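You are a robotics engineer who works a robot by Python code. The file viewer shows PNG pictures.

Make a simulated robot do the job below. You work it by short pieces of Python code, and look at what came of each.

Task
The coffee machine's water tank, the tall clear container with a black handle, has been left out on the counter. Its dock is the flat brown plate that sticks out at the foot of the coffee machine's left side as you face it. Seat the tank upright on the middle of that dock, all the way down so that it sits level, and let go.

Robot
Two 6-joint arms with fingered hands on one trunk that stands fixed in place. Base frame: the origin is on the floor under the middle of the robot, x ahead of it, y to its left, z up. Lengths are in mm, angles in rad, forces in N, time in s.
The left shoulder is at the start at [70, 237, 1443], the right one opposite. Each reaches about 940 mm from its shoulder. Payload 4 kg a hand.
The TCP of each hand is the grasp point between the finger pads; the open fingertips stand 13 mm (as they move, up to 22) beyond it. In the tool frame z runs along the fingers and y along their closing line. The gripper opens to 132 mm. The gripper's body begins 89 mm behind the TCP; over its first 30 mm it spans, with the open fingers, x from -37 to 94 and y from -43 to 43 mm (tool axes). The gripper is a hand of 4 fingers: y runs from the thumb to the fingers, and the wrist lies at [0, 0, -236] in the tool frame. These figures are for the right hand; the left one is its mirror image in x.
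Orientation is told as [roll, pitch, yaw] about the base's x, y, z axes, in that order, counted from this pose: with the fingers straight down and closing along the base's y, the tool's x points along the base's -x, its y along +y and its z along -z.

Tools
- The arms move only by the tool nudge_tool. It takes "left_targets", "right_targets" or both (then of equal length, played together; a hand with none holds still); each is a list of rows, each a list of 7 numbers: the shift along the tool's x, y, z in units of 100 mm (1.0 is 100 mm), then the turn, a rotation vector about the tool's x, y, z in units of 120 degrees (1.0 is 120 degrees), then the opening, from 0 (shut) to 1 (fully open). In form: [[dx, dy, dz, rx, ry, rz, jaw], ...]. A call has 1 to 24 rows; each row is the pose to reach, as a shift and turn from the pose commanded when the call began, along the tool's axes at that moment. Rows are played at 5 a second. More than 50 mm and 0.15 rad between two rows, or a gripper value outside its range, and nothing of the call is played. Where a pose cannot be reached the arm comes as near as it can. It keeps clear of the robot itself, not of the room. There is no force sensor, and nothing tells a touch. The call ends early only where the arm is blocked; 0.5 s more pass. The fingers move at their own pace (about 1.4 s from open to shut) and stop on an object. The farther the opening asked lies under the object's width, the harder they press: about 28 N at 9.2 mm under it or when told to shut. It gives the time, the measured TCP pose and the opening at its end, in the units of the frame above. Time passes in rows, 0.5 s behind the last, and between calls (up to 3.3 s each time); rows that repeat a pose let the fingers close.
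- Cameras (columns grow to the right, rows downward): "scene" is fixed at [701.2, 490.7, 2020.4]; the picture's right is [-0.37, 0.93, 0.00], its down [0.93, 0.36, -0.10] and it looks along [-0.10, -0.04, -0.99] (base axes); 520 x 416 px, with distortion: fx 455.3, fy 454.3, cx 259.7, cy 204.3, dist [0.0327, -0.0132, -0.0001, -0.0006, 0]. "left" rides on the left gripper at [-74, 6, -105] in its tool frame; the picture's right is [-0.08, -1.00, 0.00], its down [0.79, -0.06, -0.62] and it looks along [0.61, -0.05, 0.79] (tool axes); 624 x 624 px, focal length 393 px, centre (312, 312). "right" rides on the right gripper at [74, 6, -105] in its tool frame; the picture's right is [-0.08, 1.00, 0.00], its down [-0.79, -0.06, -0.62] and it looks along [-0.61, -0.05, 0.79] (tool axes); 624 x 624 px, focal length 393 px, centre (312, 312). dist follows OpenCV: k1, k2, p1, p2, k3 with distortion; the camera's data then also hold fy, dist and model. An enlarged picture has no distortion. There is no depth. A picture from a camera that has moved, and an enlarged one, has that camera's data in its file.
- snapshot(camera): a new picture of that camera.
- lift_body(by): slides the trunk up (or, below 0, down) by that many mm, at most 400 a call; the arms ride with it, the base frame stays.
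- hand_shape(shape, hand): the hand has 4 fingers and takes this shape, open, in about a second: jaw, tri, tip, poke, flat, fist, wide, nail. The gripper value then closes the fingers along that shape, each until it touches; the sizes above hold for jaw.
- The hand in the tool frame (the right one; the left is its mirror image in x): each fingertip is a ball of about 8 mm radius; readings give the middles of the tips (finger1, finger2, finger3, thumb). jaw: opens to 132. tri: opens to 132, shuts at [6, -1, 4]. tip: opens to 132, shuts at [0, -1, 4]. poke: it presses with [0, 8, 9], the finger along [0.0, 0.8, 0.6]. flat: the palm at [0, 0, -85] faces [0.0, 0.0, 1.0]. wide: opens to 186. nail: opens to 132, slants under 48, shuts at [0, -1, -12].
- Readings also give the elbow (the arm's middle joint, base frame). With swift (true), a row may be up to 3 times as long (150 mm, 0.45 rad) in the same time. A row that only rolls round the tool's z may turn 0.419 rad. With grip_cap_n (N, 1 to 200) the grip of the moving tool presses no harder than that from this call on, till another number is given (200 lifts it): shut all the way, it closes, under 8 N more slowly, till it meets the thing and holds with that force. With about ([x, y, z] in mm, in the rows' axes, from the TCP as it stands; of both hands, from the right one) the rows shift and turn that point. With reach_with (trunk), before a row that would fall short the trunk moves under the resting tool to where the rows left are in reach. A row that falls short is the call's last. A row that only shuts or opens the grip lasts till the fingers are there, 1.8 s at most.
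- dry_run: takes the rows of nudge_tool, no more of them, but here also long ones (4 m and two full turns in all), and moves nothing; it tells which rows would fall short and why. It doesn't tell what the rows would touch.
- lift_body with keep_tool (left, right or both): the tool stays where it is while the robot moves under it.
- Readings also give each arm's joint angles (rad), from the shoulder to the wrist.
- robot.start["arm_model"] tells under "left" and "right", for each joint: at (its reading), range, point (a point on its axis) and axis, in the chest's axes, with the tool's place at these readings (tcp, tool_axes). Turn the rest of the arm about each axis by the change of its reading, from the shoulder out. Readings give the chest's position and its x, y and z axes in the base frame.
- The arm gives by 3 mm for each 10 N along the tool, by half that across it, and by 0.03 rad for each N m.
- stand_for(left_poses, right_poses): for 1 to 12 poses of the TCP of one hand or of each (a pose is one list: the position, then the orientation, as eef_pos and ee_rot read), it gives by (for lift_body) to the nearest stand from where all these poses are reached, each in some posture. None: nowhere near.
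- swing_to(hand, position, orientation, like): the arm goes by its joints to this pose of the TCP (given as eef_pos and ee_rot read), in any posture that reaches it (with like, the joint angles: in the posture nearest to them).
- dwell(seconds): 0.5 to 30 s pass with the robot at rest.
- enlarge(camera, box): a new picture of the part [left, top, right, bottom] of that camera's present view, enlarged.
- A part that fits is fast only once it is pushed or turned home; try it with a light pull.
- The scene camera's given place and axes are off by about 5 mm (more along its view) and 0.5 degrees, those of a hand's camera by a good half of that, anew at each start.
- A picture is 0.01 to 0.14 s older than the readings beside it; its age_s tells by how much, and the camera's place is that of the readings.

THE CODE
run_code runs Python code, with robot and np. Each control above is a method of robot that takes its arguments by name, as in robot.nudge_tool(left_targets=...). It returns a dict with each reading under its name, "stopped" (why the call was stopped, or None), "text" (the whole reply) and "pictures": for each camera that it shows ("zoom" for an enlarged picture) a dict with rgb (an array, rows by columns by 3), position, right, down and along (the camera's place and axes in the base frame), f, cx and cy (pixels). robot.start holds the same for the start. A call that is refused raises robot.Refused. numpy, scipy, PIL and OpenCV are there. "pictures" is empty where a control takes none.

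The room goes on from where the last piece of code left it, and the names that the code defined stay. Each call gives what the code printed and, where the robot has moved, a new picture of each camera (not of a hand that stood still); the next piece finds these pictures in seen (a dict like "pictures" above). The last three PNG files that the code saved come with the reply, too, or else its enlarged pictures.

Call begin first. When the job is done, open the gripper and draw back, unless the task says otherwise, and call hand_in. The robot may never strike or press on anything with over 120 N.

Request:
begin()

```text
The code runs in /workdir/runs/start0.
time_s: 0.0
left_eef_pos: [362.1, 397.2, 1100.4]
left_ee_rot: [0.0, 0.002, 0.0]
left_finger_gap: 131.6
left_shape: jaw
left_fingertips: [[-23.3, 74.5, 4.6], [-0.1, 74.1, 4.3], [23.0, 74.1, 5.3], [-0.2, -76.7, 4.1]]
left_joint angles: [-0.358, 1.588, 0.0, 2.279, -1.796, 1.292, -0.827]
left_elbow: [102.3, 596.9, 1440.4]
right_eef_pos: [699.6, -236.5, 1110.7]
right_ee_rot: [0.0, 0.0, -0.001]
right_finger_gap: 132.0
right_shape: jaw
right_fingertips: [[22.9, 73.7, 5.1], [-0.3, 74.0, 4.5], [-23.4, 74.4, 5.3], [0.2, -74.9, 4.5]]
right_joint angles: [0.904, 0.0, 0.0, 1.059, 0.0, -1.963, -1.571]
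right_elbow: [370.7, -236.4, 1244.9]
trunk travel left (down, up): [-925.0, 15.0]
chest position: [0.9, 0.4, 1441.9]
chest axes: [[1.0, 0.0, -0.0003], [0.0, 1.0, -0.0001], [0.0003, 0.0001, 1.0]]
at 0 s; pictures: scene, right, left
```

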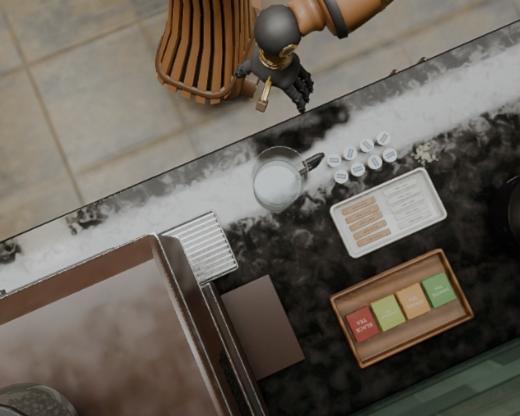

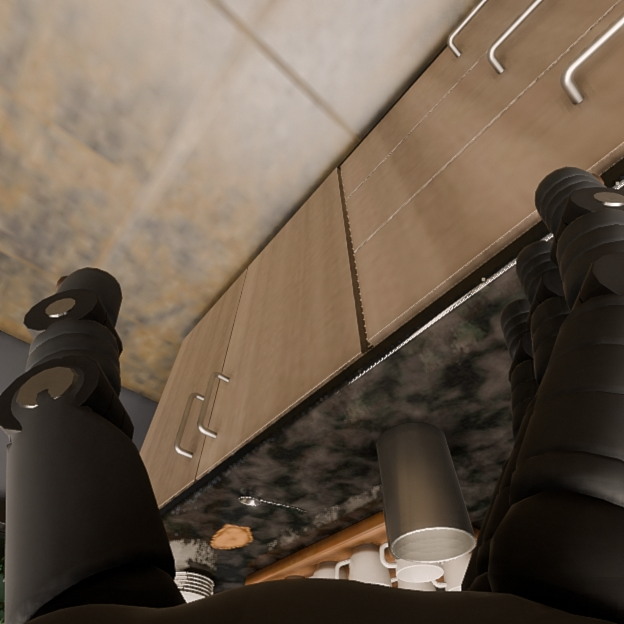

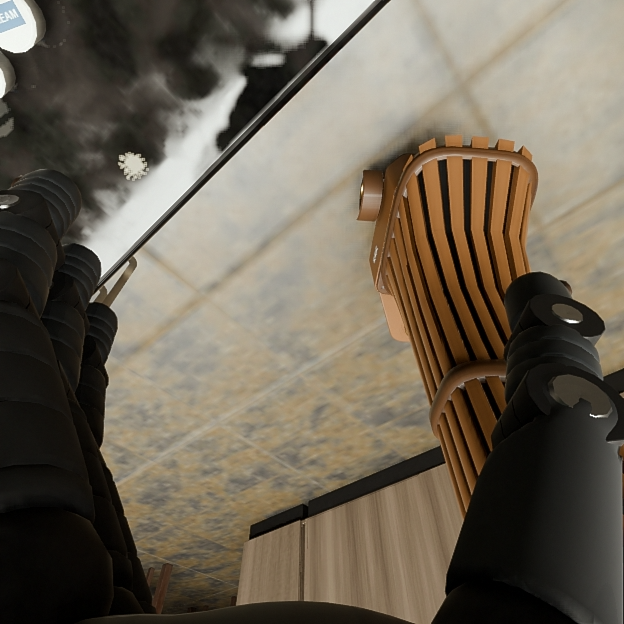

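```python
import json
print({k:(v if k!='pictures' else None) for k,v in robot.start.items() if k not in('text',)})
for c,p in robot.start['pictures'].items():
    print(c,{k:v for k,v in p.items() if k!='rgb'})
a=robot.enlarge(camera='scene',box=[220,110,360,230])
b=robot.enlarge(camera='scene',box=[150,200,350,400])
print({k:v for k,v in a['pictures']['zoom'].items() if k!='rgb'})
```

```text
{'stopped': None, 'time_s': 0.0, 'left_eef_pos': [362.1, 397.2, 1100.4], 'left_ee_rot': [0.0, 0.002, 0.0], 'left_finger_gap': 131.6, 'left_shape': 'jaw', 'left_fingertips': [[-23.3, 74.5, 4.6], [-0.1, 74.1, 4.3], [23.0, 74.1, 5.3], [-0.2, -76.7, 4.1]], 'left_joint angles': [-0.358, 1.588, 0.0, 2.279, -1.796, 1.292, -0.827], 'left_elbow': [102.3, 596.9, 1440.4], 'right_eef_pos': [699.6, -236.5, 1110.7], 'right_ee_rot': [0.0, 0.0, -0.001], 'right_finger_gap': 132.0, 'right_shape': 'jaw', 'right_fingertips': [[22.9, 73.7, 5.1], [-0.3, 74.0, 4.5], [-23.4, 74.4, 5.3], [0.2, -74.9, 4.5]], 'right_joint angles': [0.904, 0.0, 0.0, 1.059, 0.0, -1.963, -1.571], 'right_elbow': [370.7, -236.4, 1244.9], 'trunk travel left (down, up)': [-925.0, 15.0], 'chest position': [0.9, 0.4, 1441.9], 'chest axes': [[1.0, 0.0, -0.0003], [0.0, 1.0, -0.0001], [0.0003, 0.0001, 1.0]], 'pictures': None, 'arm_model': {'left': {'at': [-0.35762, 1.5886, 0.0, 2.2787, -1.79612, 1.29102, -0.82798], 'range': [[-1.15192, 2.96706], [-0.40143, 2.56563], [0.0, 0.0], [0.03491, 2.51327], [-2.86234, 2.86234], [-2.00713, 2.00713], [-3.00197, 3.00197]], 'point': [[69.5, 163.6, 0.3], [69.5, 236.6, 0.3], [70.2, 344.1, 2.1], [101.1, 594.9, -4.6], [197.6, 547.6, -41.6], [362.0, 396.6, -105.8], [362.0, 396.6, -160.8]], 'axis': [[0.0, -1.0, -0.0001], [0.9369, 0.0, -0.3497], [0.0, 0.0, 0.0], [-0.3497, 0.0178, -0.9367], [-0.7077, 0.6501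, 0.2766], [0.6765, 0.7365, 0.0], [0.0004, -0.0003, 1.0]], 'slides': [False, False, False, False, False, False, False], 'tcp': [361.9, 396.7, -342.2], 'tool_axes': [[-1.0, 0.0002, 0.0004], [0.0002, 1.0, 0.0003], [-0.0004, 0.0003, -1.0]]}, 'right': {'at': [0.9046, -0.00035, 0.0, 1.05976, -0.00087, -1.96419, -1.57149], 'range': [[-1.15192, 2.96706], [-0.40143, 2.56563], [0.0, 0.0], [0.03491, 2.51327], [-2.86234, 2.86234], [-2.00713, 2.00713], [-3.00197, 3.00197]], 'point': [[69.5, -163.9, 0.3], [69.5, -236.9, 0.3], [154.1, -236.8, -66.2], [370.7, -236.7, -196.6], [483.6, -236.7, -183.5], [698.1, -236.6, -94.4], [698.2, -236.7, -149.4]], 'axis': [[0.0, -1.0, -0.0001], [-0.6178, 0.0001, -0.7863], [0.0, 0.0, 0.0], [0.0003, -1.0, -0.0003], [0.9235, 0.0001, 0.3837], [0.0, -1.0, 0.0005], [0.0004, -0.0005, -1.0]], 'slides': [False, False, False, False, False, False, False], 'tcp': [698.2, -236.7, -330.7], 'tool_axes': [[-1.0, -0.0007, -0.0004], [-0.0007, 1.0, -0.0005], [0.0004, -0.0005, -1.0]]}}}
scene {'position': array([ 701.2,  490.7, 2020.4]), 'right': array([-0.3666,  0.9304,  0.    ]), 'down': array([ 0.9253,  0.3646, -0.104 ]), 'along': array([-0.0967, -0.0381, -0.9946]), 'f': 455.3, 'cx': 259.7, 'cy': 204.3, 'fy': 454.3, 'dist': array([ 0.0327, -0.0132, -0.0001, -0.0006,  0.    ]), 'model': 'radial', 'age_s': 0.105}
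right {'position': array([ 624. , -231.1, 1216.2]), 'right': array([ 0.0761,  0.9971, -0.002 ]), 'down': array([ 0.7854, -0.0588,  0.6162]), 'along': array([ 0.6143, -0.0484, -0.7876]), 'f': 393.1, 'cx': 312.0, 'cy': 312.0, 'age_s': 0.103}
left {'position': array([ 437.1,  403.3, 1205.7]), 'right': array([ 0.0781, -0.9969,  0.0012]), 'down': array([-0.7844, -0.0608,  0.6173]), 'along': array([-0.6153, -0.0492, -0.7868]), 'f': 393.1, 'cx': 312.0, 'cy': 312.0, 'age_s': 0.11}
{'position': array([ 701.2,  490.7, 2020.4]), 'right': array([-0.3666,  0.9304,  0.    ]), 'down': array([ 0.9253,  0.3646, -0.104 ]), 'along': array([-0.0967, -0.0381, -0.9946]), 'f': 1581.8, 'cx': 154.8, 'cy': 327.7, 'age_s': 0.105}
at 0 s; pictures: 002_zoom.png, 003_zoom.png
```

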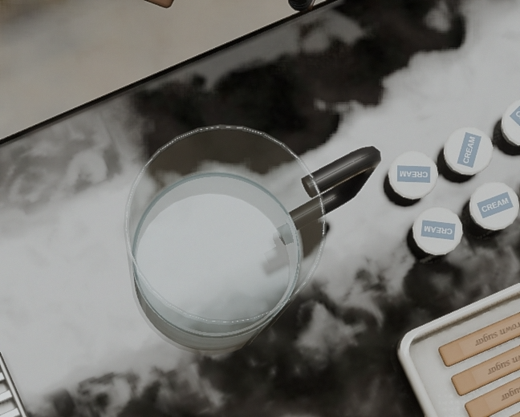

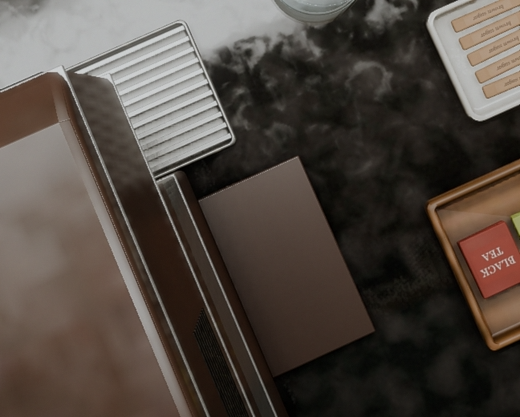

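```python
from scipy.spatial.transform import Rotation as Rot, Slerp
import cv2
from PIL import Image
np.set_printoptions(precision=3,suppress=True,linewidth=150)
R0=np.diag([-1.,1,-1])
def rpy2R(r): return Rot.from_euler('xyz',r).as_matrix()@R0
def R2rpy(R): return Rot.from_matrix(R@R0).as_euler('xyz')
def ori(yaw,pitch=-90,roll=0): return rpy2R(np.radians([roll,pitch,yaw]))
S={'p':np.array(robot.start['left_eef_pos'],float),'R':rpy2R(robot.start['left_ee_rot']),'jaw':1.0,'last':robot.start}
def rows_for(poses,jaw=None):
    out=[]
    for i,(p,R) in enumerate(poses):
        d=S['R'].T@(np.array(p)-S['p'])/100
        rv=Rot.from_matrix(S['R'].T@R).as_rotvec()/np.radians(120)
        j=S['jaw'] if jaw is None else (jaw[i] if hasattr(jaw,'__len__') else jaw)
        out.append([float(x) for x in list(d)+list(rv)+[j]])
    return out
def interp(p,R,step=30,astep=0.1,p0=None,Ra=None,smooth=False,n=None):
    p0=S['p'] if p0 is None else np.array(p0,float); Ra=S['R'] if Ra is None else Ra
    p=np.array(p,float); rv=Rot.from_matrix(Ra.T@R).as_rotvec()
    k=1.5 if smooth else 1
    if n is None: n=int(max(1,np.ceil(k*np.linalg.norm(p-p0)/step),np.ceil(k*np.linalg.norm(rv)/astep)))
    ts=np.arange(1,n+1)/n
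    if smooth: ts=3*ts**2-2*ts**3
    return [(p0+(p-p0)*t,Ra@Rot.from_rotvec(rv*t).as_matrix()) for t in ts]
def report(r):
    S['last']=r
    Rm=rpy2R(r['left_ee_rot']); pm=np.array(r['left_eef_pos'])
    print('t',r['time_s'],'stopped',r['stopped'],'pos',pm,'err',pm-S['p'],'rot err(deg, base)',np.degrees(Rot.from_matrix(Rm@S['R'].T).as_rotvec()),'gap',r['left_finger_gap'])
    print('   joints',r['left_joint angles'],'elbow',r['left_elbow'],'chest',r.get('chest position'))
def play(poses,jaw=None,**kw):
    r=None
    for i in range(0,len(poses),24):
        ch=poses[i:i+24]
        jj=jaw[i:i+24] if hasattr(jaw,'__len__') else jaw
        rows=rows_for(ch,jj)
        r=robot.nudge_tool(left_targets=rows,**kw)
        S['p'],S['R']=np.array(ch[-1][0],float),ch[-1][1]; S['jaw']=rows[-1][6]
        report(r)
        if r['stopped']:
            print(r['text']); break
    return r
def dry(poses):
    r=robot.dry_run(left_targets=rows_for(poses)); print(r['text']); return r
def ray(cam,u,v):
    if 'dist' in cam:
        K=np.array([[cam['f'],0,cam['cx']],[0,cam['fy'],cam['cy']],[0,0,1]])
        x,y=cv2.undistortPoints(np.array([[[u,v]]],float),K,np.array(cam['dist']))[0,0]
    else: x,y=(u-cam['cx'])/cam['f'],(v-cam['cy'])/cam['f']
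    d=np.array(cam['along'])+x*np.array(cam['right'])+y*np.array(cam['down'])
    return np.array(cam['position'],float),d/np.linalg.norm(d)
def onz(cam,u,v,z):
    o,d=ray(cam,u,v); return o+d*(z-o[2])/d[2]
def proj(cam,P):
    P=np.atleast_2d(P)-np.array(cam['position'])
    x,y,z=P@np.array(cam['right']),P@np.array(cam['down']),P@np.array(cam['along'])
    x,y=x/z,y/z
    if 'dist' in cam:
        k1,k2,p1,p2,k3=cam['dist']; r2=x*x+y*y; g=1+k1*r2+k2*r2*r2
        x,y=x*g+2*p1*x*y+p2*(r2+2*x*x),y*g+p1*(r2+2*y*y)+2*p2*x*y
    return np.c_[cam['cx']+cam['f']*x,cam['cy']+cam.get('fy',cam['f'])*y]
def tri(obs):
    A=np.zeros((3,3));b=np.zeros(3);rs=[ray(*o) for o in obs]
    for o,d in rs:
        M=np.eye(3)-np.outer(d,d);A+=M;b+=M@o
    P=np.linalg.solve(A,b)
    return P,[float(np.linalg.norm(np.cross(P-o,d))) for o,d in rs]
Ztank=a['pictures']['zoom'];Zdock=b['pictures']['zoom'];Sc0=robot.start['pictures']['scene']
for z in (850,900,950):
    print(z,onz(Ztank,217,257,z),[onz(Zdock,*q,z)[:2] for q in [(199,200),(298,156),(375,331),(274,377)]])
dry([([362,397,1220],S['R']),([420,400,1250],ori(20,-50)),([440,400,1250],ori(35,-80))])
```

```text
850 [520.935 469.643 850.   ] [array([839.431, 439.863]), array([746.501, 532.067]), array([905.133, 692.856]), array([998.617, 600.241])]
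900 [528.636 470.542 900.   ] [array([833.526, 442.035]), array([744.565, 530.3  ]), array([896.421, 684.22 ]), array([985.911, 595.561])]
950 [536.337 471.442 950.   ] [array([827.621, 444.206]), array([742.63 , 528.532]), array([887.709, 675.583]), array([973.205, 590.882])]
left hand would fall short: row 1, 2, 3 (row 1: the arm can't take that pose from this posture; short by 116.0 mm and 0.0 rad; the last pose is in reach with the trunk moved by -750.0 mm; with reach_with the robot looks for a place from which the rows are in reach)
left fingertips at the last pose, as now bent (base frame): [[405.0, 465.0, 1272.0], [402.0, 463.0, 1249.0], [398.0, 461.0, 1226.0], [487.0, 340.0, 1249.0]]
at 0 s; pictures: scene
```

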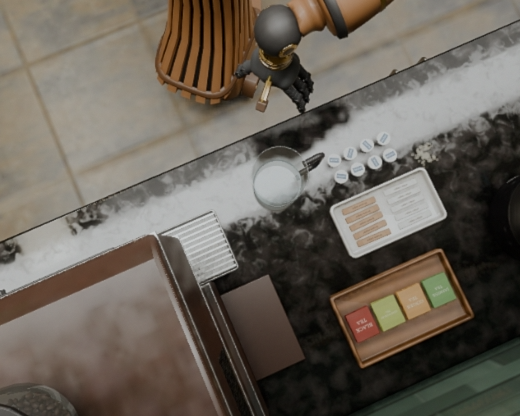

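```python
from scipy.optimize import least_squares
AM=robot.start['arm_model']['left']
q0=np.array(AM['at']);PT=np.array(AM['point']);AX=np.array(AM['axis']);RG=np.array(AM['range'])
TA=np.array(AM['tool_axes']).T; TC=np.array(AM['tcp'])
IDX=[0,1,3,4,5,6]
def fk(q,chest=np.array([0.9,0.4,1441.9]),full=False):
    R=np.eye(3);t=np.zeros(3);pts=[]
    for i in range(7):
        pts.append(R@PT[i]+t+chest)
        if i==2: continue
        a=AX[i]/np.linalg.norm(AX[i]);Ri=Rot.from_rotvec(a*(q[i]-q0[i])).as_matrix()
        t=t+R@(PT[i]-Ri@PT[i]);R=R@Ri
    p=R@TC+t+chest
    return (p,R@TA,pts) if full else (p,R@TA)
def ik1(p,R,qi,cz=1441.9):
    ch=np.array([0.9,0.4,cz])
    def f(x):
        q=np.zeros(7);q[IDX]=x;pp,RR=fk(q,ch)
        return np.r_[pp-p,200*Rot.from_matrix(RR@R.T).as_rotvec()]
    x0=np.clip(np.array(qi)[IDX],RG[IDX,0]+1e-3,RG[IDX,1]-1e-3)
    s=least_squares(f,x0,bounds=(RG[IDX,0],RG[IDX,1]),max_nfev=40)
    q=np.zeros(7);q[IDX]=s.x
    return q,np.linalg.norm(s.fun)
rng=np.random.default_rng(0)
def ik(p,R,cz=1441.9,n=10):
    sols=[]
    for k in range(n):
        q,e=ik1(np.array(p,float),R,rng.uniform(RG[:,0],RG[:,1]),cz)
        if e<1 and not any(np.abs(q-s).max()<0.05 for s in sols): sols.append(q)
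    return sols
import time;t=time.time()
print(fk(np.array(robot.start['left_joint angles'])))
for name,p,R in [('view',[440,400,1250],ori(35,-80)),('view2',[440,400,1200],ori(35,-60)),('view3',[470,420,1180],ori(35,-70)),('pick85',[530,470,1000],ori(85)),('pick45',[530,470,1000],ori(45)),('pick0',[530,470,1000],ori(0)),('pick-40',[530,470,1000],ori(-40)),('dock-10',[865,563,1020],ori(-10)),('dock10',[865,563,1020],ori(10))]:
    for cz in (1441.9,1250,1100):
        for q in ik(p,R,cz,6):
            print(name,cz,q,'elbow',fk(q,np.array([0.9,0.4,cz]),True)[2][3].round())
print(time.time()-t)
```

```text
(array([ 362.39 ,  396.997, 1099.519]), array([[-1.   , -0.001, -0.002],
       [-0.001,  1.   ,  0.   ],
       [ 0.002,  0.   , -1.   ]]))
view3 1441.9 [-0.356  0.533  0.     2.474  2.67   1.298 -0.6  ] elbow [  -8.  419. 1142.]
view3 1441.9 [-0.356  0.533  0.     2.475 -0.472 -1.298  2.541] elbow [  -8.  419. 1142.]
view3 1100 [ 0.321  2.554  0.     2.513 -2.054  1.04   0.353] elbow [   6.  435. 1393.]
pick85 1441.9 [ 0.226 -0.005  0.     1.14   1.549  1.487  0.205] elbow [ 181.  235. 1100.]
pick85 1250 [ 0.22  -0.007  0.     1.715  1.595  1.488 -0.366] elbow [179. 235. 907.]
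pick85 1100 [ 0.412 -0.009  0.     1.929 -1.519 -1.505  2.369] elbow [243. 234. 785.]
pick85 1100 [ 0.412 -0.009  0.     1.929  1.623  1.505 -0.773] elbow [243. 234. 784.]
pick45 1441.9 [-0.198  0.173  0.     1.593  1.572  0.805  0.245] elbow [  32.  299. 1090.]
pick45 1441.9 [-0.198  0.173  0.     1.593 -1.57  -0.805 -2.897] elbow [  32.  299. 1090.]
pick45 1250 [-0.196  0.336  0.     2.142  2.146  1.015 -0.409] elbow [ 35. 355. 912.]
pick45 1100 [ 0.043  0.528  0.     2.388  2.488  1.365 -0.738] elbow [115. 418. 792.]
pick45 1100 [ 0.043  0.528  0.     2.388 -0.654 -1.365  2.403] elbow [115. 418. 792.]
pick0 1441.9 [-0.381  0.618  0.     1.534 -2.572 -0.411 -1.518] elbow [  -9.  445. 1159.]
pick0 1441.9 [-0.381  0.618  0.     1.535  0.57   0.411  1.623] elbow [  -9.  445. 1160.]
pick-40 1441.9 [-0.037  0.728  0.     0.966 -0.52   1.187  2.629] elbow [  92.  476. 1174.]
pick-40 1441.9 [-0.037  0.728  0.     0.965  2.621 -1.187 -0.512] elbow [  92.  476. 1174.]
pick-40 1250 [-0.65   1.49   0.     1.581 -2.594 -0.906 -0.875] elbow [  78.  594. 1209.]
dock-10 1100 [ 0.998  0.619  0.     0.733  1.591 -0.671  0.388] elbow [333. 445. 969.]
dock-10 1100 [ 0.998  0.619  0.     0.734 -1.551  0.671 -2.754] elbow [333. 445. 968.]
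dock10 1250 [ 0.756  0.476  0.     0.785 -1.405  0.158 -2.965] elbow [ 312.  401. 1040.]
dock10 1250 [ 0.756  0.476  0.     0.785  1.738 -0.158  0.175] elbow [ 312.  401. 1040.]
dock10 1100 [ 0.841  0.543  0.     1.064 -2.501  0.396 -1.811] elbow [320. 422. 919.]
dock10 1100 [ 0.841  0.543  0.     1.064  0.641 -0.396  1.33 ] elbow [320. 422. 919.]
3.6362831592559814
at 0 s; pictures: none, as the robot has not moved
```

```python
p=S['p'].copy()
poses=[(p,ori(y,0)) for y in np.linspace(0,200,15)[1:]]
r=dry(poses)
if 'short' not in r['text'].split('\n')[0] or 'no row' in r['text']:
    r=play(poses)
```

```text
left hand would fall short: row 13, 14 (row 13: joint 6 at its end (1 is at the shoulder); short by 1.0 mm and 0.82 rad; another posture of the arm reaches the last pose; with reach_with the robot looks for a place from which the rows are in reach)
left fingertips at the last pose, as now bent (base frame): [[366.0, 319.0, 1095.0], [388.0, 327.0, 1095.0], [409.0, 335.0, 1095.0], [336.0, 468.0, 1096.0]]
at 0 s; pictures: scene
```

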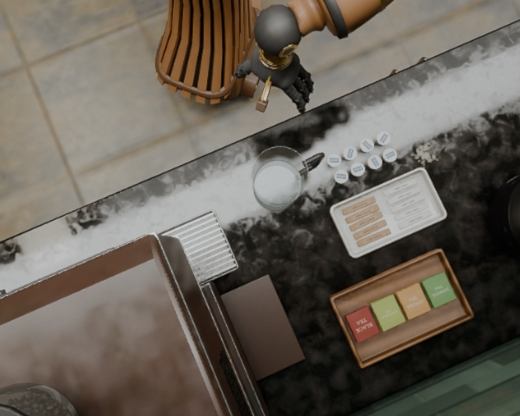

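```python
p=S['p'].copy()
r=play([(p,ori(y,0)) for y in np.linspace(0,100,8)[1:]])
poses=[(p,ori(y,0)) for y in np.linspace(100,200,8)[1:]]
r=dry(poses)
if 'fall short' not in r['text'] : r=play(poses)
```

```text
t 2.6 stopped None pos [ 362.2  396.8 1100.7] err [ 0.1 -0.4  0.3] rot err(deg, base) [-0.159 -0.086 -0.019] gap 131.6
   joints [-0.375, 1.613, 0.0, 2.279, -1.791, 1.26, 0.925] elbow [106.8, 593.8, 1447.6] chest [0.1, 0.5, 1444.7]
every row is in reach
left fingertips at the last pose, as now bent (base frame): [[366.0, 319.0, 1095.0], [388.0, 327.0, 1095.0], [409.0, 335.0, 1095.0], [336.0, 468.0, 1096.0]]
t 4.8 stopped None pos [ 363.4  395.6 1099.6] err [ 1.3 -1.6 -0.8] rot err(deg, base) [0.068 0.147 0.202] gap 131.6
   joints [-0.307, 1.506, 0.0, 2.279, -1.82, 1.381, 2.646] elbow [91.8, 593.7, 1409.1] chest [-0.4, -0.2, 1440.6]
at 5 s; pictures: scene, left
```

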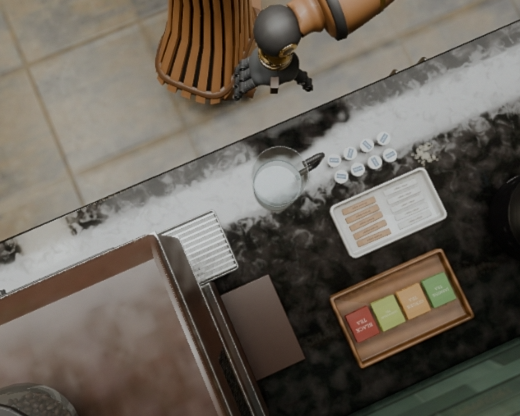

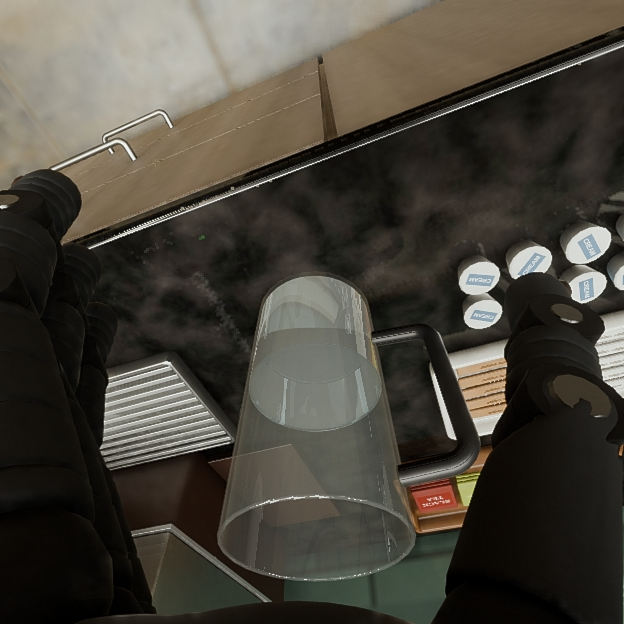

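```python
L1=seen['left'];Sc1=seen['scene']
Z1=robot.enlarge(camera='left',box=[170,260,510,600])['pictures']['zoom']
Z2=robot.enlarge(camera='left',box=[150,390,370,610])['pictures']['zoom']
Z3=robot.enlarge(camera='scene',box=[240,135,335,220])['pictures']['zoom']
for z in (Z1,Z2,Z3): print(z['rgb'].shape,{k:v for k,v in z.items() if k!='rgb'})
```

```text
(624, 624, 3) {'position': array([ 294.9,  364.2, 1206.5]), 'right': array([-0.417,  0.909,  0.001]), 'down': array([0.717, 0.329, 0.614]), 'along': array([ 0.558,  0.257, -0.789]), 'f': 721.5, 'cx': 260.6, 'cy': 95.4, 'age_s': 0.104}
(624, 624, 3) {'position': array([ 294.9,  364.2, 1206.5]), 'right': array([-0.417,  0.909,  0.001]), 'down': array([0.717, 0.329, 0.614]), 'along': array([ 0.558,  0.257, -0.789]), 'f': 1115.0, 'cx': 459.5, 'cy': -221.2, 'age_s': 0.104}
(417, 520, 3) {'position': array([ 701.2,  490.7, 2020.4]), 'right': array([-0.367,  0.93 ,  0.   ]), 'down': array([ 0.925,  0.365, -0.104]), 'along': array([-0.097, -0.038, -0.995]), 'f': 2232.5, 'cx': 123.6, 'cy': 340.0, 'age_s': 0.098}
at 5 s; pictures: 012_zoom.png, 013_zoom.png, 014_zoom.png
```

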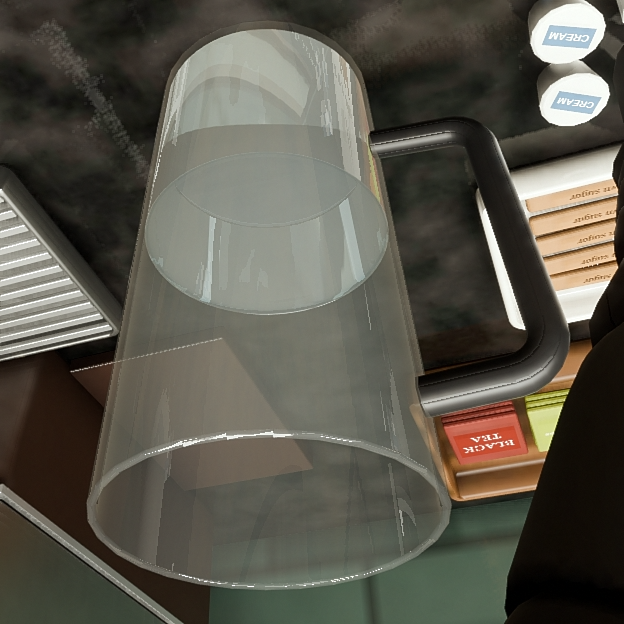

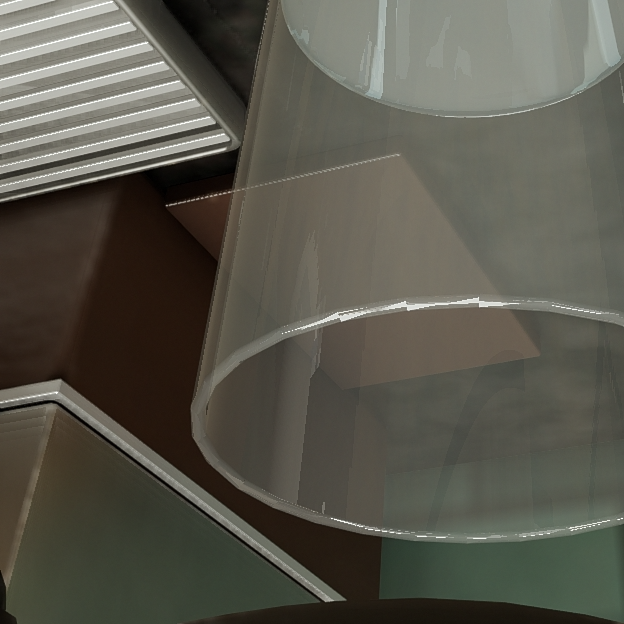

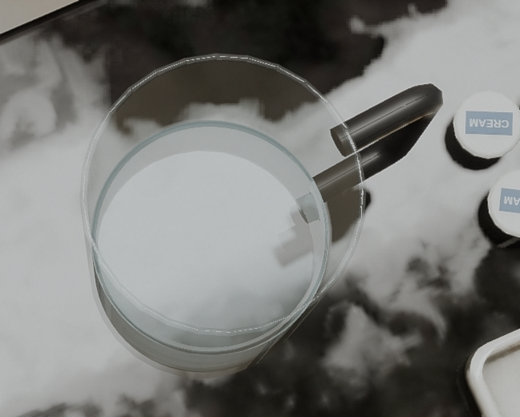

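```python
D={}
for n,s,l in [('FI',(199,200),(166,206)),('FO',(298,156),(400,154)),('BO',(375,331),(540,355)),('BI',(274,377),(345,389))]:
    D[n],e=tri([(Zdock,*s),(Z2,*l)]);print(n,D[n],np.round(e,1))
print('cream',tri([(Ztank,412,174),(Z1,571,33)]),tri([(Ztank,437,232),(Z1,576,99)]))
rimL=[(87,510),(270,432),(451,512),(270,590),(130,461),(400,455),(130,560),(400,566)]
rimS=[(81,190),(222,54),(364,195),(225,335),(122,95),(322,93),(122,293),(323,294)]
def circ_res(x,obs):
    out=[]
    for cam,pts in obs:
        for u,v in pts:
            P=onz(cam,u,v,x[2]);out.append(np.hypot(P[0]-x[0],P[1]-x[1])-x[3])
    return out
s=least_squares(circ_res,[530,470,1080,55],args=([(Z1,rimL),(Z3,rimS)],));rim=s.x;print('rim',s.x,np.round(s.fun,1))
wL=[(146,233),(266,152),(388,232),(268,314)];wS=[(94,240),(212,121),(332,240),(213,357)]
s=least_squares(circ_res,[530,470,980,55],args=([(Z1,wL),(Z3,wS)],));print('water',s.x,np.round(s.fun,1))
for z in (860,880,900,920): print(z,np.hypot(*(onz(Z1,266,21,z)[:2]-rim[:2])),np.hypot(*(onz(Z3,200,378,z)[:2]-rim[:2])))
print('handle top',tri([(Z3,438,97),(Z1,545,365)]),'attach',tri([(Z3,340,140),(Z1,420,395)]),tri([(Z3,306,208),(Z1,372,143)]))
```

```text
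FI [834.213 444.105 889.959] [2.6 2.6]
FO [743.579 534.427 889.332] [4. 4.]
BO [896.087 689.371 891.65 ] [4.1 4.1]
BI [986.873 599.892 891.464] [3.7 3.7]
cream (array([415.042, 584.42 , 899.009]), [7.477947850628134, 7.477947850628078]) (array([448.08 , 615.947, 897.782]), [7.188997625343933, 7.1889976253440295])
rim [ 537.4    475.085 1101.882   60.414] [-2.4  1.7  4.4  1.6 -1.1  3.9 -3.4  4.4  2.9 -1.8 -5.8 -0.3  1.3 -4.3  2.4 -3.6]
water [537.77  475.536 977.098  56.99 ] [-2.9  0.8  4.1  0.7  2.8 -0.9 -4.4 -0.2]
860 50.14191668897405 57.071567109811554
880 62.60390538841001 58.87978595325705
900 75.08103728179286 60.692164645117444
920 87.56683948579483 62.50834135214094
handle top (array([ 458.654,  543.861, 1068.838]), [2.195817713961342, 2.195817713961326]) attach (array([ 491.498,  512.58 , 1070.017]), [3.7981981822137483, 3.798198182213845]) (array([497.779, 513.96 , 929.374]), [6.093450128026272, 6.093450128026258])
at 5 s; pictures: none, as the robot has not moved
```

```python
def path_joints(wps,qi,cz,n=6,show=True):
    q=np.array(qi);out=[]
    for (pa,Ra),(pb,Rb) in zip(wps[:-1],wps[1:]):
        for p,R in interp(pb,Rb,p0=pa,Ra=Ra,n=n):
            q,e=ik1(p,R,q,cz);out.append((q,e,p))
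    Q=np.array([o[0] for o in out]);E=np.array([o[1] for o in out])
    marg=np.minimum(Q-RG[:,0],RG[:,1]-Q)[:,IDX].min(0)
    if show: print('   maxerr %.1f'%E.max(),'margins',marg,'min|q5| %.2f'%np.abs(Q[:,5]).min(),'max step',np.abs(np.diff(Q,axis=0)).max(0)[IDX],'end',Q[-1],'elbow',fk(Q[-1],np.array([0.9,0.4,cz]),True)[2][3].round())
    return Q,E
for g in (0,10):
  for cz in (1100,1150,1200):
    zt=1010
    wps=[([515,360,zt],ori(80,-90+g)),([535,472,zt],ori(80,-90+g)),([535,472,zt+60],ori(80,-90+g)),([680,530,zt+60],ori(35,-90+g)),([825,600,zt+60],ori(-12,-90+g)),([865,567,zt+60],ori(-12,-90+g)),([865,567,zt+12],ori(-12,-90+g)),([767,588,zt+12],ori(-12,-90+g))]
    for qi in ([0.4,0,0,1.9,-1.5,-1.5,2.4],[0.4,0,0,1.9,1.6,1.5,-0.7]):
        q,e=ik1(np.array(wps[0][0],float),wps[0][1],qi,cz)
        print(g,cz,q,round(e,1));path_joints(wps,q,cz)
```

```text
0 1100 [ 0.353 -0.401  0.     1.978 -1.846 -1.299  2.39 ] 14.8
   maxerr 0.0 margins [1.494 0.011 0.46  1.061 0.53  0.646] min|q5| 0.52 max step [0.225 0.123 0.353 0.457 0.19  0.531] end [ 0.62   0.875  0.     1.167  1.786 -0.623  0.6  ] elbow [229. 512. 932.]
0 1100 [ 0.353 -0.401  0.     1.978  1.296  1.299 -0.751] 14.7
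   maxerr 70.1 margins [1.494 0.012 0.46  0.    0.53  2.01 ] min|q5| 0.16 max step [0.292 0.123 0.353 1.52  0.749 1.542] end [ 0.62   0.875  0.     1.167  1.786 -0.623  0.6  ] elbow [229. 512. 932.]
0 1150 [ 0.255 -0.401  0.     1.942 -1.86  -1.293  2.524] 9.0
   maxerr 0.0 margins [1.407 0.036 0.483 0.948 0.548 0.51 ] min|q5| 0.42 max step [0.235 0.119 0.365 0.566 0.227 0.611] end [ 0.565  0.842  0.     1.116  1.914 -0.596  0.429] elbow [225. 504. 966.]
0 1150 [ 0.255 -0.401  0.     1.943  1.281  1.292 -0.618] 8.9
   maxerr 58.9 margins [1.406 0.037 0.483 0.    0.548 2.135] min|q5| 0.11 max step [0.262 0.119 0.365 1.396 0.628 1.407] end [ 0.565  0.842  0.     1.116  1.914 -0.596  0.429] elbow [225. 504. 966.]
0 1200 [ 0.173 -0.401  0.     1.893 -1.872 -1.292  2.653] 0.7
   maxerr 0.0 margins [1.338 0.067 0.228 0.819 0.565 0.374] min|q5| 0.33 max step [0.254 0.112 0.392 0.733 0.266 0.744] end [ 0.535  0.797  0.     1.036  2.044 -0.599  0.238] elbow [ 225.  493. 1001.]
0 1200 [ 0.173 -0.401  0.     1.894  1.269  1.292 -0.488] 0.6
   maxerr 48.7 margins [1.338 0.067 0.228 0.    0.565 2.264] min|q5| 0.05 max step [0.254 0.112 0.392 1.236 0.524 1.234] end [ 0.535  0.797  0.     1.036  2.044 -0.599  0.238] elbow [ 225.  493. 1001.]
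10 1100 [ 0.448 -0.401  0.     2.007 -1.703 -1.451  2.236] 14.4
   maxerr 0.0 margins [1.581 0.014 0.463 1.19  0.355 0.784] min|q5| 0.78 max step [0.221 0.119 0.356 0.295 0.163 0.397] end [ 0.699  0.88   0.     1.177  1.49  -0.794  0.853] elbow [241. 513. 946.]
10 1100 [ 0.448 -0.401  0.     2.008  1.439  1.451 -0.906] 14.3
   maxerr 116.6 margins [1.581 0.014 0.463 0.    0.355 1.916] min|q5| 0.10 max step [0.537 0.119 0.533 1.541 1.02  1.376] end [ 0.699  0.88   0.     1.177  1.49  -0.794  0.853] elbow [241. 513. 946.]
10 1150 [ 0.336 -0.401  0.     1.983 -1.702 -1.42   2.368] 10.8
   maxerr 0.0 margins [1.48  0.031 0.469 1.202 0.384 0.655] min|q5| 0.68 max step [0.228 0.118 0.359 0.346 0.169 0.439] end [ 0.623  0.859  0.     1.146  1.575 -0.729  0.741] elbow [232. 508. 979.]
10 1150 [ 0.336 -0.401  0.     1.984  1.44   1.419 -0.774] 10.7
   maxerr 106.0 margins [1.48  0.031 0.469 0.    0.384 2.031] min|q5| 0.04 max step [0.5   0.118 0.505 1.451 0.904 1.286] end [ 0.623  0.859  0.     1.146  1.575 -0.729  0.741] elbow [232. 508. 979.]
10 1200 [ 0.238 -0.401  0.     1.944 -1.705 -1.391  2.502] 4.5
   maxerr 0.0 margins [1.396 0.056 0.435 1.193 0.417 0.521] min|q5| 0.58 max step [0.241 0.113 0.374 0.411 0.172 0.495] end [ 0.572  0.825  0.     1.09   1.669 -0.685  0.599] elbow [ 229.  500. 1013.]
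10 1200 [ 0.238 -0.401  0.     1.944  1.436  1.391 -0.64 ] 4.5
   maxerr 77.6 margins [1.395 0.056 0.435 0.    0.417 2.077] min|q5| 0.20 max step [0.299 0.113 0.374 1.585 0.848 1.617] end [ 0.572  0.825  0.     1.09   1.669 -0.685  0.599] elbow [ 229.  500. 1013.]
at 5 s; pictures: none, as the robot has not moved
```

```python
qc=np.array(S['last']['left_joint angles'])
HP=np.array([[x,y,z] for x in(-40,40) for y in(-85,85) for z in (13,-138)]+[[-100,0,-89],[-100,0,-130],[0,0,-236]])
def clear(p,R):
    P=p+HP@R.T
    dt=np.hypot(np.maximum(np.hypot(P[:,0]-537,P[:,1]-475)-60,0),np.maximum(P[:,2]-1102,0)).min()
    dc=np.hypot(np.maximum(642-(0.697*P[:,0]+0.715*P[:,1]),0),np.maximum(P[:,2]-930,0)).min()
    dm=np.hypot(np.maximum(754-(0.70*P[:,0]+0.714*P[:,1]),0),np.maximum(-0.714*P[:,0]+0.7*P[:,1]+285,0)).min()
    return np.array([dt,dc,dm])
for ps in ([362,397,1100],[330,280,1100],[350,200,1100]):
    qs,e=ik1(np.array(ps,float),S['R'],qc);print('start',ps,qs,round(e,1))
    for pe,Re in [([450,250,1120],ori(45,-70)),([470,220,1100],ori(40,-70)),([450,280,1100],ori(50,-80)),([480,200,1150],ori(30,-60))]:
        qe,e=ik1(np.array(pe,float),Re,[0,0,0,2.1,-1.2,-1.3,2.6])
        Pp=[fk(qs+(qe-qs)*t) for t in np.linspace(0,1,21)]
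        print('  ',pe,qe,round(e,1),'clear',np.min([clear(*x) for x in Pp],0).round(),'range',np.min([x[0] for x in Pp],0).round(),np.max([x[0] for x in Pp],0).round())
```

```text
start [362, 397, 1100] [-0.348  1.571  0.     2.28  -1.803  1.311  2.66 ] 0.5
   [450, 250, 1120] [-0.484 -0.401  0.     2.347 -0.792 -0.655  2.093] 67.3 clear [ 62. 145. 203.] range [ 362.  154. 1085.] [ 507.  397. 1255.]
   [470, 220, 1100] [-0.477 -0.401  0.     2.26  -0.723 -0.539  2.035] 70.8 clear [ 59. 139. 195.] range [ 362.  158. 1084.] [ 515.  397. 1231.]
   [450, 280, 1100] [-0.466 -0.401  0.     2.105 -1.655 -0.574  2.912] 46.5 clear [ 44. 133. 174.] range [ 362.  202. 1076.] [ 526.  397. 1165.]
   [480, 200, 1150] [-0.292 -0.401  0.     2.475 -0.343 -1.115  1.603] 65.9 clear [ 73. 149. 184.] range [ 362.  151. 1093.] [ 525.  397. 1337.]
start [330, 280, 1100] [-0.141  0.768  0.     2.513 -2.199  2.007  2.636] 20.0
   [450, 250, 1120] [-0.484 -0.401  0.     2.347 -0.792 -0.655  2.093] 67.3 clear [ 74. 158. 218.] range [ 326.   60. 1098.] [ 502.  305. 1345.]
   [470, 220, 1100] [-0.477 -0.401  0.     2.26  -0.723 -0.539  2.035] 70.8 clear [ 75. 139. 209.] range [ 326.   58. 1085.] [ 514.  290. 1324.]
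   [450, 280, 1100] [-0.466 -0.401  0.     2.105 -1.655 -0.574  2.912] 46.5 clear [ 59. 142. 183.] range [ 326.   96. 1087.] [ 534.  315. 1226.]
   [480, 200, 1150] [-0.292 -0.401  0.     2.475 -0.343 -1.115  1.603] 65.9 clear [ 86. 190. 190.] range [ 326.   56. 1099.] [ 514.  311. 1439.]
start [350, 200, 1100] [-0.14   0.503  0.     2.513 -2.33   2.007  2.524] 62.5
   [450, 250, 1120] [-0.484 -0.401  0.     2.347 -0.792 -0.655  2.093] 67.3 clear [ 76. 158. 218.] range [ 342.   48. 1091.] [ 501.  305. 1350.]
   [470, 220, 1100] [-0.477 -0.401  0.     2.26  -0.723 -0.539  2.035] 70.8 clear [ 76. 139. 212.] range [ 342.   45. 1085.] [ 514.  276. 1329.]
   [450, 280, 1100] [-0.466 -0.401  0.     2.105 -1.655 -0.574  2.912] 46.5 clear [ 62. 142. 185.] range [ 342.   82. 1087.] [ 535.  315. 1230.]
   [480, 200, 1150] [-0.292 -0.401  0.     2.475 -0.343 -1.115  1.603] 65.9 clear [ 87. 190. 190.] range [ 342.   45. 1091.] [ 512.  312. 1444.]
at 5 s; pictures: none, as the robot has not moved
```

```python
for pe,Re in [([500,370,1220],ori(70,-90)),([490,360,1200],ori(65,-80)),([510,350,1180],ori(75,-80)),([510,350,1150],ori(75,-90)),([480,380,1200],ori(50,-75))]:
    qe,e=ik1(np.array(pe,float),Re,[0,0,0,2.1,-1.5,-1.3,2.6])
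    Pp=[fk(qc+(qe-qc)*t) for t in np.linspace(0,1,21)]
    print('  ',pe,qe,round(e,1),'clear',np.min([clear(*x) for x in Pp],0).round(),'range',np.min([x[0] for x in Pp],0).round(),np.max([x[0] for x in Pp],0).round())
```

```text
[500, 370, 1220] [-0.013 -0.389  0.     2.029 -1.766 -1.086  2.675] 0.0 clear [ 74. 138.  88.] range [ 364.  227. 1095.] [ 592.  396. 1321.]
   [490, 360, 1200] [-0.061 -0.401  0.     2.143 -1.51  -1.072  2.486] 10.5 clear [ 84. 141. 105.] range [ 364.  204. 1095.] [ 575.  396. 1333.]
   [510, 350, 1180] [ 0.08  -0.401  0.     1.908 -1.684 -1.28   2.669] 5.8 clear [ 68. 137.  64.] range [ 364.  243. 1097.] [ 611.  396. 1317.]
   [510, 350, 1150] [ 0.021 -0.367  0.     1.77  -1.875 -1.244  2.923] 0.0 clear [ 51. 128.  61.] range [ 364.  268. 1095.] [ 620.  396. 1258.]
   [480, 380, 1200] [-0.181 -0.24   0.     2.373 -1.035 -1.066  2.193] 0.0 clear [ 87. 149. 145.] range [ 364.  171. 1096.] [ 537.  396. 1361.]
at 5 s; pictures: none, as the robot has not moved
```

```python
pe,Re=np.array([490,430,1220.]),ori(50,-72)
qe,e=ik1(pe,Re,[0,0,0,2.1,-1.5,-1.3,2.6])
N=24
Pp=[fk(qc+(qe-qc)*t) for t in np.linspace(0,1,N+1)[1:]]
print(qe,round(e,1),'clear',np.min([clear(*x) for x in Pp],0).round(),'elbow',fk(qe,full=True)[2][3])
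print('steps',max(np.linalg.norm(a_[0]-b_[0]) for a_,b_ in zip(Pp[:-1],Pp[1:])),max(Rot.from_matrix(a_[1].T@b_[1]).magnitude() for a_,b_ in zip(Pp[:-1],Pp[1:])), 'total',[round(Rot.from_matrix(S['R'].T@x[1]).magnitude(),2) for x in Pp])
print(np.array([x[0] for x in Pp]).round())
r=dry(Pp)
```

```text
[-0.079  0.162  0.     2.396 -0.755 -1.415  2.273] 0.0 clear [ 86. 153. 127.] elbow [  73.779  294.856 1087.175]
steps 42.23737656980241 0.17778455141979238 total [0.18, 0.36, 0.53, 0.71, 0.88, 1.06, 1.23, 1.4, 1.57, 1.74, 1.9, 2.06, 2.22, 2.38, 2.53, 2.67, 2.81, 2.94, 3.07, 3.1, 2.99, 2.89, 2.8, 2.72]
[[ 378.  356. 1101.]
 [ 393.  317. 1106.]
 [ 410.  281. 1119.]
 [ 426.  250. 1138.]
 [ 443.  223. 1162.]
 [ 460.  203. 1191.]
 [ 476.  190. 1222.]
 [ 491.  184. 1254.]
 [ 504.  185. 1286.]
 [ 516.  192. 1317.]
 [ 526.  206. 1344.]
 [ 535.  225. 1368.]
 [ 541.  249. 1386.]
 [ 545.  275. 1399.]
 [ 547.  304. 1405.]
 [ 547.  332. 1404.]
 [ 546.  360. 1397.]
 [ 542.  385. 1384.]
 [ 537.  406. 1365.]
 [ 530.  423. 1341.]
 [ 522.  434. 1313.]
 [ 512.  439. 1283.]
 [ 502.  438. 1252.]
 [ 490.  430. 1220.]]
left hand would fall short: row 20 (row 20: the arm can't take that pose from this posture; short by 29.0 mm and 5.76 rad; another posture of the arm reaches the last pose; with reach_with the robot looks for a place from which the rows are in reach)
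left fingertips at the last pose, as now bent (base frame): [[441.0, 486.0, 1240.0], [436.0, 481.0, 1218.0], [432.0, 475.0, 1197.0], [551.0, 384.0, 1219.0]]
at 5 s; pictures: scene
```

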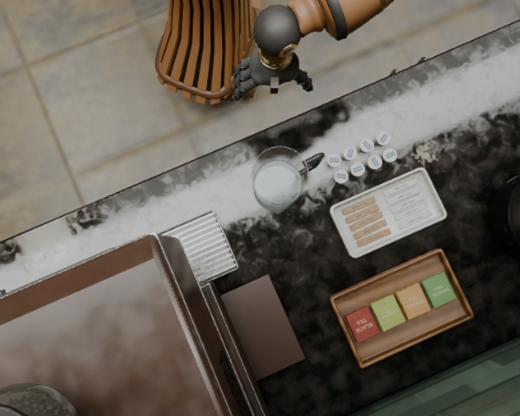

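```python
N=34
Pp=[fk(qc+(qe-qc)*t) for t in np.linspace(0,1,N+1)[1:]]
r=dry(Pp[:22])
if 'fall short' not in r['text']:
    r=play(Pp[:22]); print('expected',qc+(qe-qc)*22/N)
```

```text
every row is in reach
left fingertips at the last pose, as now bent (base frame): [[517.0, 355.0, 1467.0], [526.0, 371.0, 1452.0], [534.0, 387.0, 1438.0], [578.0, 264.0, 1361.0]]
t 9.7 stopped None pos [ 547.3  316.7 1406.2] err [-0.34  -1.983  1.109] rot err(deg, base) [ 0.06  -0.088  0.004] gap 131.7
   joints [-0.162, 0.637, 0.0, 2.354, -1.143, -0.428, 2.416] elbow [54.1, 449.9, 1151.9] chest [-0.0, -0.6, 1444.7]
expected [-0.16   0.636  0.     2.355 -1.131 -0.428  2.405]
at 10 s; pictures: scene, left
```

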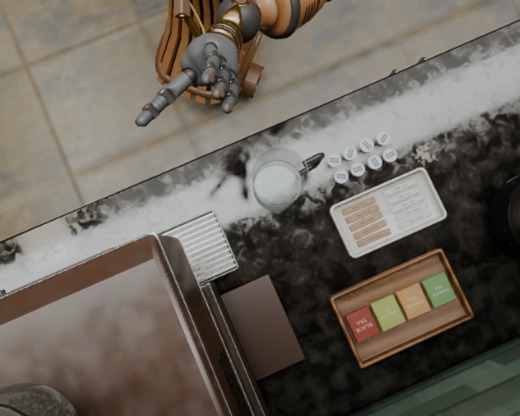

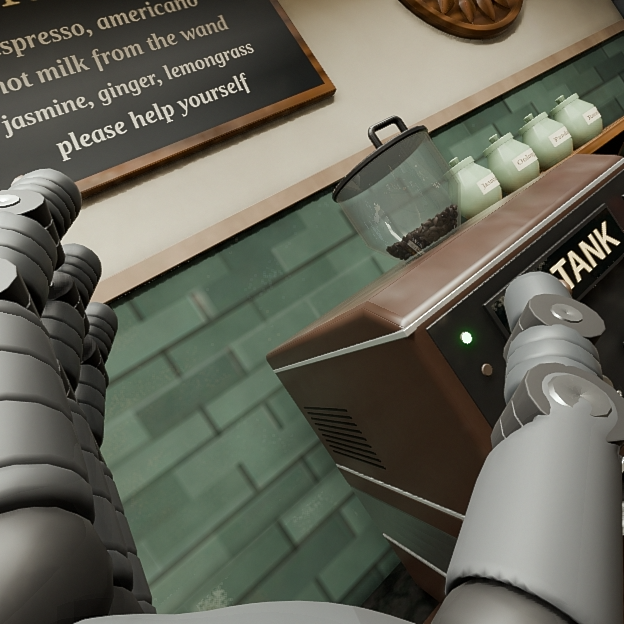

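```python
L2=seen['left']
r=dry(Pp[22:])
if 'fall short' not in r['text']:
    r=play(Pp[22:]); print('expected',qe)
```

```text
every row is in reach
left fingertips at the last pose, as now bent (base frame): [[441.0, 486.0, 1240.0], [436.0, 481.0, 1218.0], [432.0, 475.0, 1197.0], [551.0, 384.0, 1219.0]]
t 12.5 stopped None pos [ 489.   431.4 1221.3] err [-1.   1.4  1.3] rot err(deg, base) [-0.07   0.152  0.065] gap 131.7
   joints [-0.082, 0.162, 0.0, 2.396, -0.757, -1.417, 2.276] elbow [73.0, 292.8, 1086.9] chest [-0.0, -1.0, 1444.7]
expected [-0.079  0.162  0.     2.396 -0.755 -1.415  2.273]
at 12 s; pictures: scene, left
```

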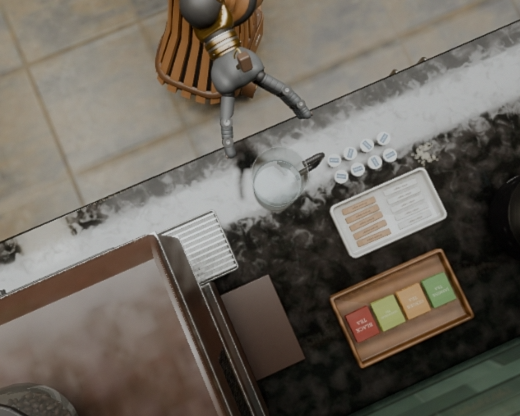

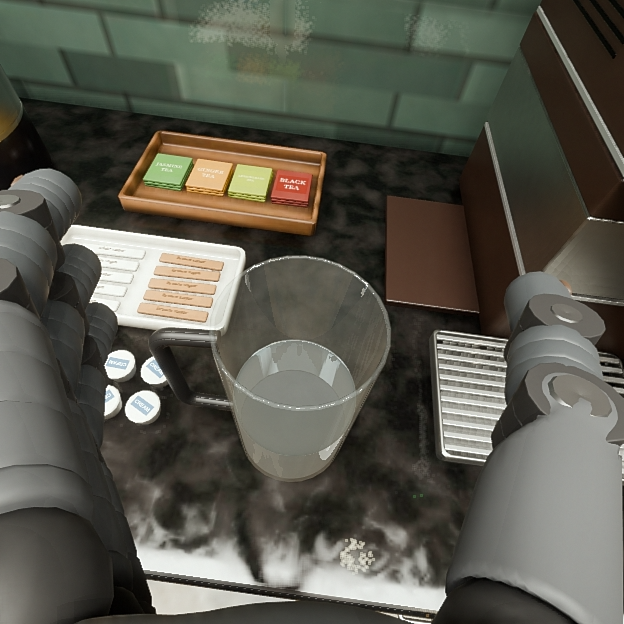

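```python
L3=seen['left']
Z4=robot.enlarge(camera='left',box=[140,235,400,495])['pictures']['zoom']
Z5=robot.enlarge(camera='left',box=[365,175,525,335])['pictures']['zoom']
for z in (Z4,Z5): print(z['rgb'].shape,{k:v for k,v in z.items() if k!='rgb'})
```

```text
(624, 624, 3) {'position': array([ 434.1,  374.1, 1323.1]), 'right': array([ 0.78 , -0.621,  0.072]), 'down': array([-0.487, -0.675, -0.554]), 'along': array([ 0.393,  0.397, -0.829]), 'f': 943.5, 'cx': 412.8, 'cy': 184.8, 'age_s': 0.086}
(624, 624, 3) {'position': array([ 434.1,  374.1, 1323.1]), 'right': array([ 0.78 , -0.621,  0.072]), 'down': array([-0.487, -0.675, -0.554]), 'along': array([ 0.393,  0.397, -0.829]), 'f': 1533.1, 'cx': -206.7, 'cy': 534.3, 'age_s': 0.086}
at 12 s; pictures: 023_zoom.png, 024_zoom.png
```

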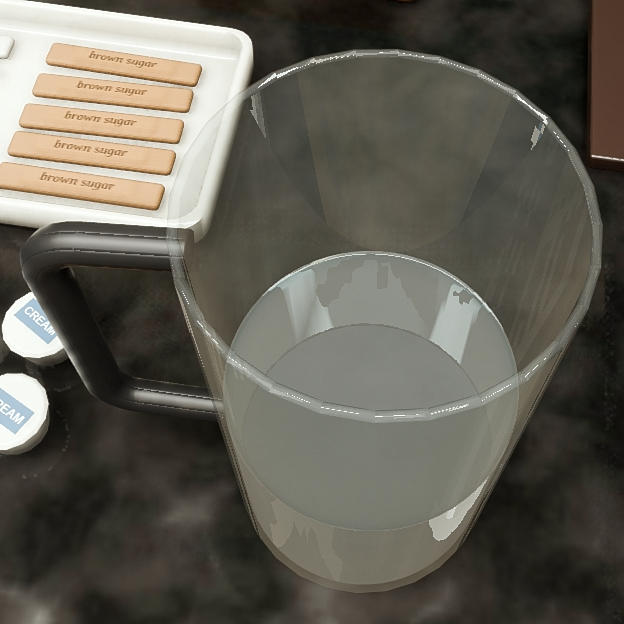

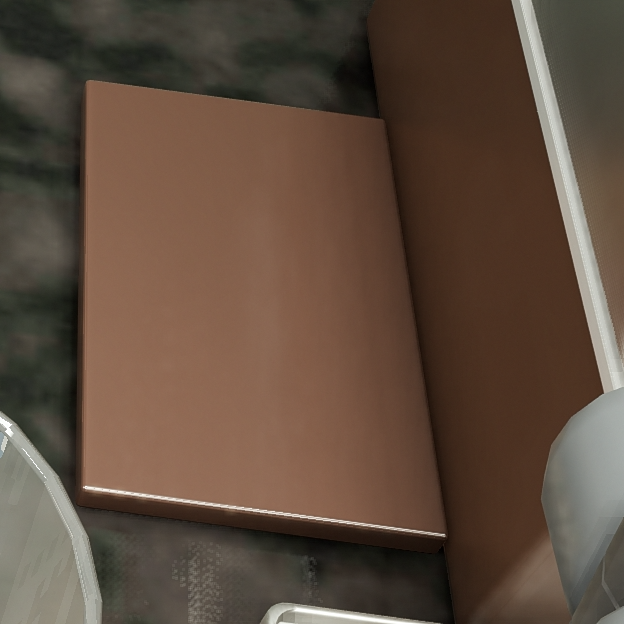

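```python
rimL3=[(167,233),(380,49),(603,245),(380,421),(230,101),(540,107),(220,350),(546,357)]
s=least_squares(circ_res,[530,470,1080,55],args=([(Z1,rimL),(Z4,rimL3)],));rim=s.x;print('rim',s.x,np.round(s.fun,1))
wL3=[(224,385),(372,251),(520,395),(370,530)]
s=least_squares(circ_res,[530,470,980,55],args=([(Z1,wL),(Z4,wL3)],));print('water',s.x,np.round(s.fun,1))
for z in (860,870,880,890): print(z,np.hypot(*(onz(Z1,266,21,z)[:2]-rim[:2])),np.hypot(*(onz(Z4,355,593,z)[:2]-rim[:2])))
for n,s,l in [('FI',(446,535),(166,206)),('FO',(82,487),(400,154)),('BO',(87,80),(540,355)),('BI',(384,119),(345,389))]:
    D[n],e=tri([(Z5,*s),(Z2,*l)]);print(n,D[n],np.round(e,1))
qn=np.array(S['last']['left_joint angles'])
wps=[(S['p'],S['R']),([600,520,1230],ori(30,-70)),([730,570,1200],ori(5,-70))]
Q,E=path_joints(wps,qn,1444)
```

```text
rim [ 526.418  474.913 1105.76    58.934] [ 1.3  0.7 -0.9  0.8  1.   0.  -0.2  0.   0.3 -0.1 -0.5 -0.3  0.2 -0.1 -0.4 -1.9]
water [527.142 475.05  985.561  55.524] [ 0.5  0.1 -0.6 -0.1  0.7  0.2 -0.2 -0.5]
860 39.936017452894866 51.984224610108086
870 46.189717610487186 53.812937494558824
880 52.44343183920343 55.64170802208068
890 58.69715564154536 57.47053068989106
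FI [819.508 444.529 898.154] [0.1 0.1]
FO [728.602 533.464 899.055] [0.5 0.5]
BO [881.067 685.756 898.87 ] [0. 0.]
BI [974.054 598.327 896.697] [1. 1.]
   maxerr 0.0 margins [1.086 0.734 0.149 2.067 0.563 0.367] min|q5| 0.58 max step [0.089 0.159 0.138 0.224 0.127 0.302] end [ 0.31   0.825  0.     1.461  0.795 -0.584  1.579] elbow [ 175.  500. 1223.]
at 12 s; pictures: none, as the robot has not moved
```

```python
poses=interp(*wps[1],step=30)+interp(*wps[2],step=30,p0=wps[1][0],Ra=wps[1][1])
r=dry(poses)
if 'fall short' not in r['text']: r=play(poses)
```

```text
every row is in reach
left fingertips at the last pose, as now bent (base frame): [[736.0, 644.0, 1220.0], [728.0, 644.0, 1199.0], [721.0, 643.0, 1177.0], [740.0, 494.0, 1199.0]]
t 15.1 stopped None pos [ 729.3  570.  1202.6] err [-0.7  0.   2.6] rot err(deg, base) [ 0.04  -0.012 -0.022] gap 131.7
   joints [0.314, 0.826, 0.0, 1.461, 0.798, -0.588, 1.574] elbow [174.9, 501.4, 1222.1] chest [-0.8, -0.4, 1443.9]
at 15 s; pictures: scene, left
```

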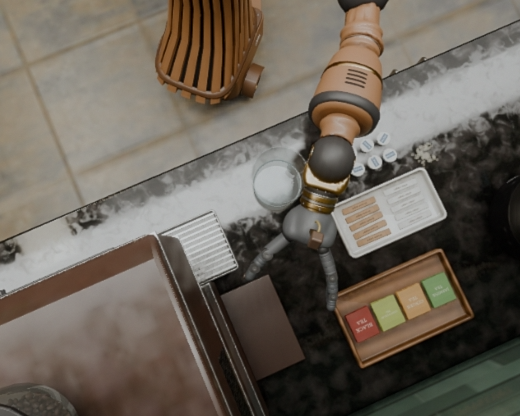

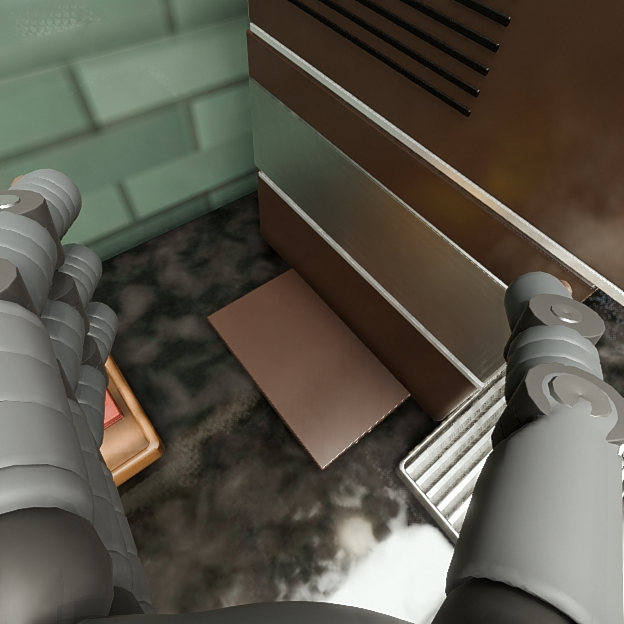

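```python
L4=seen['left']
Z6=robot.enlarge(camera='left',box=[195,250,425,480])['pictures']['zoom']
Z7=robot.enlarge(camera='left',box=[200,10,460,270])['pictures']['zoom']
Z8=robot.enlarge(camera='left',box=[390,230,624,464])['pictures']['zoom']
```

```text
at 15 s; pictures: 028_zoom.png, 029_zoom.png, 030_zoom.png
```

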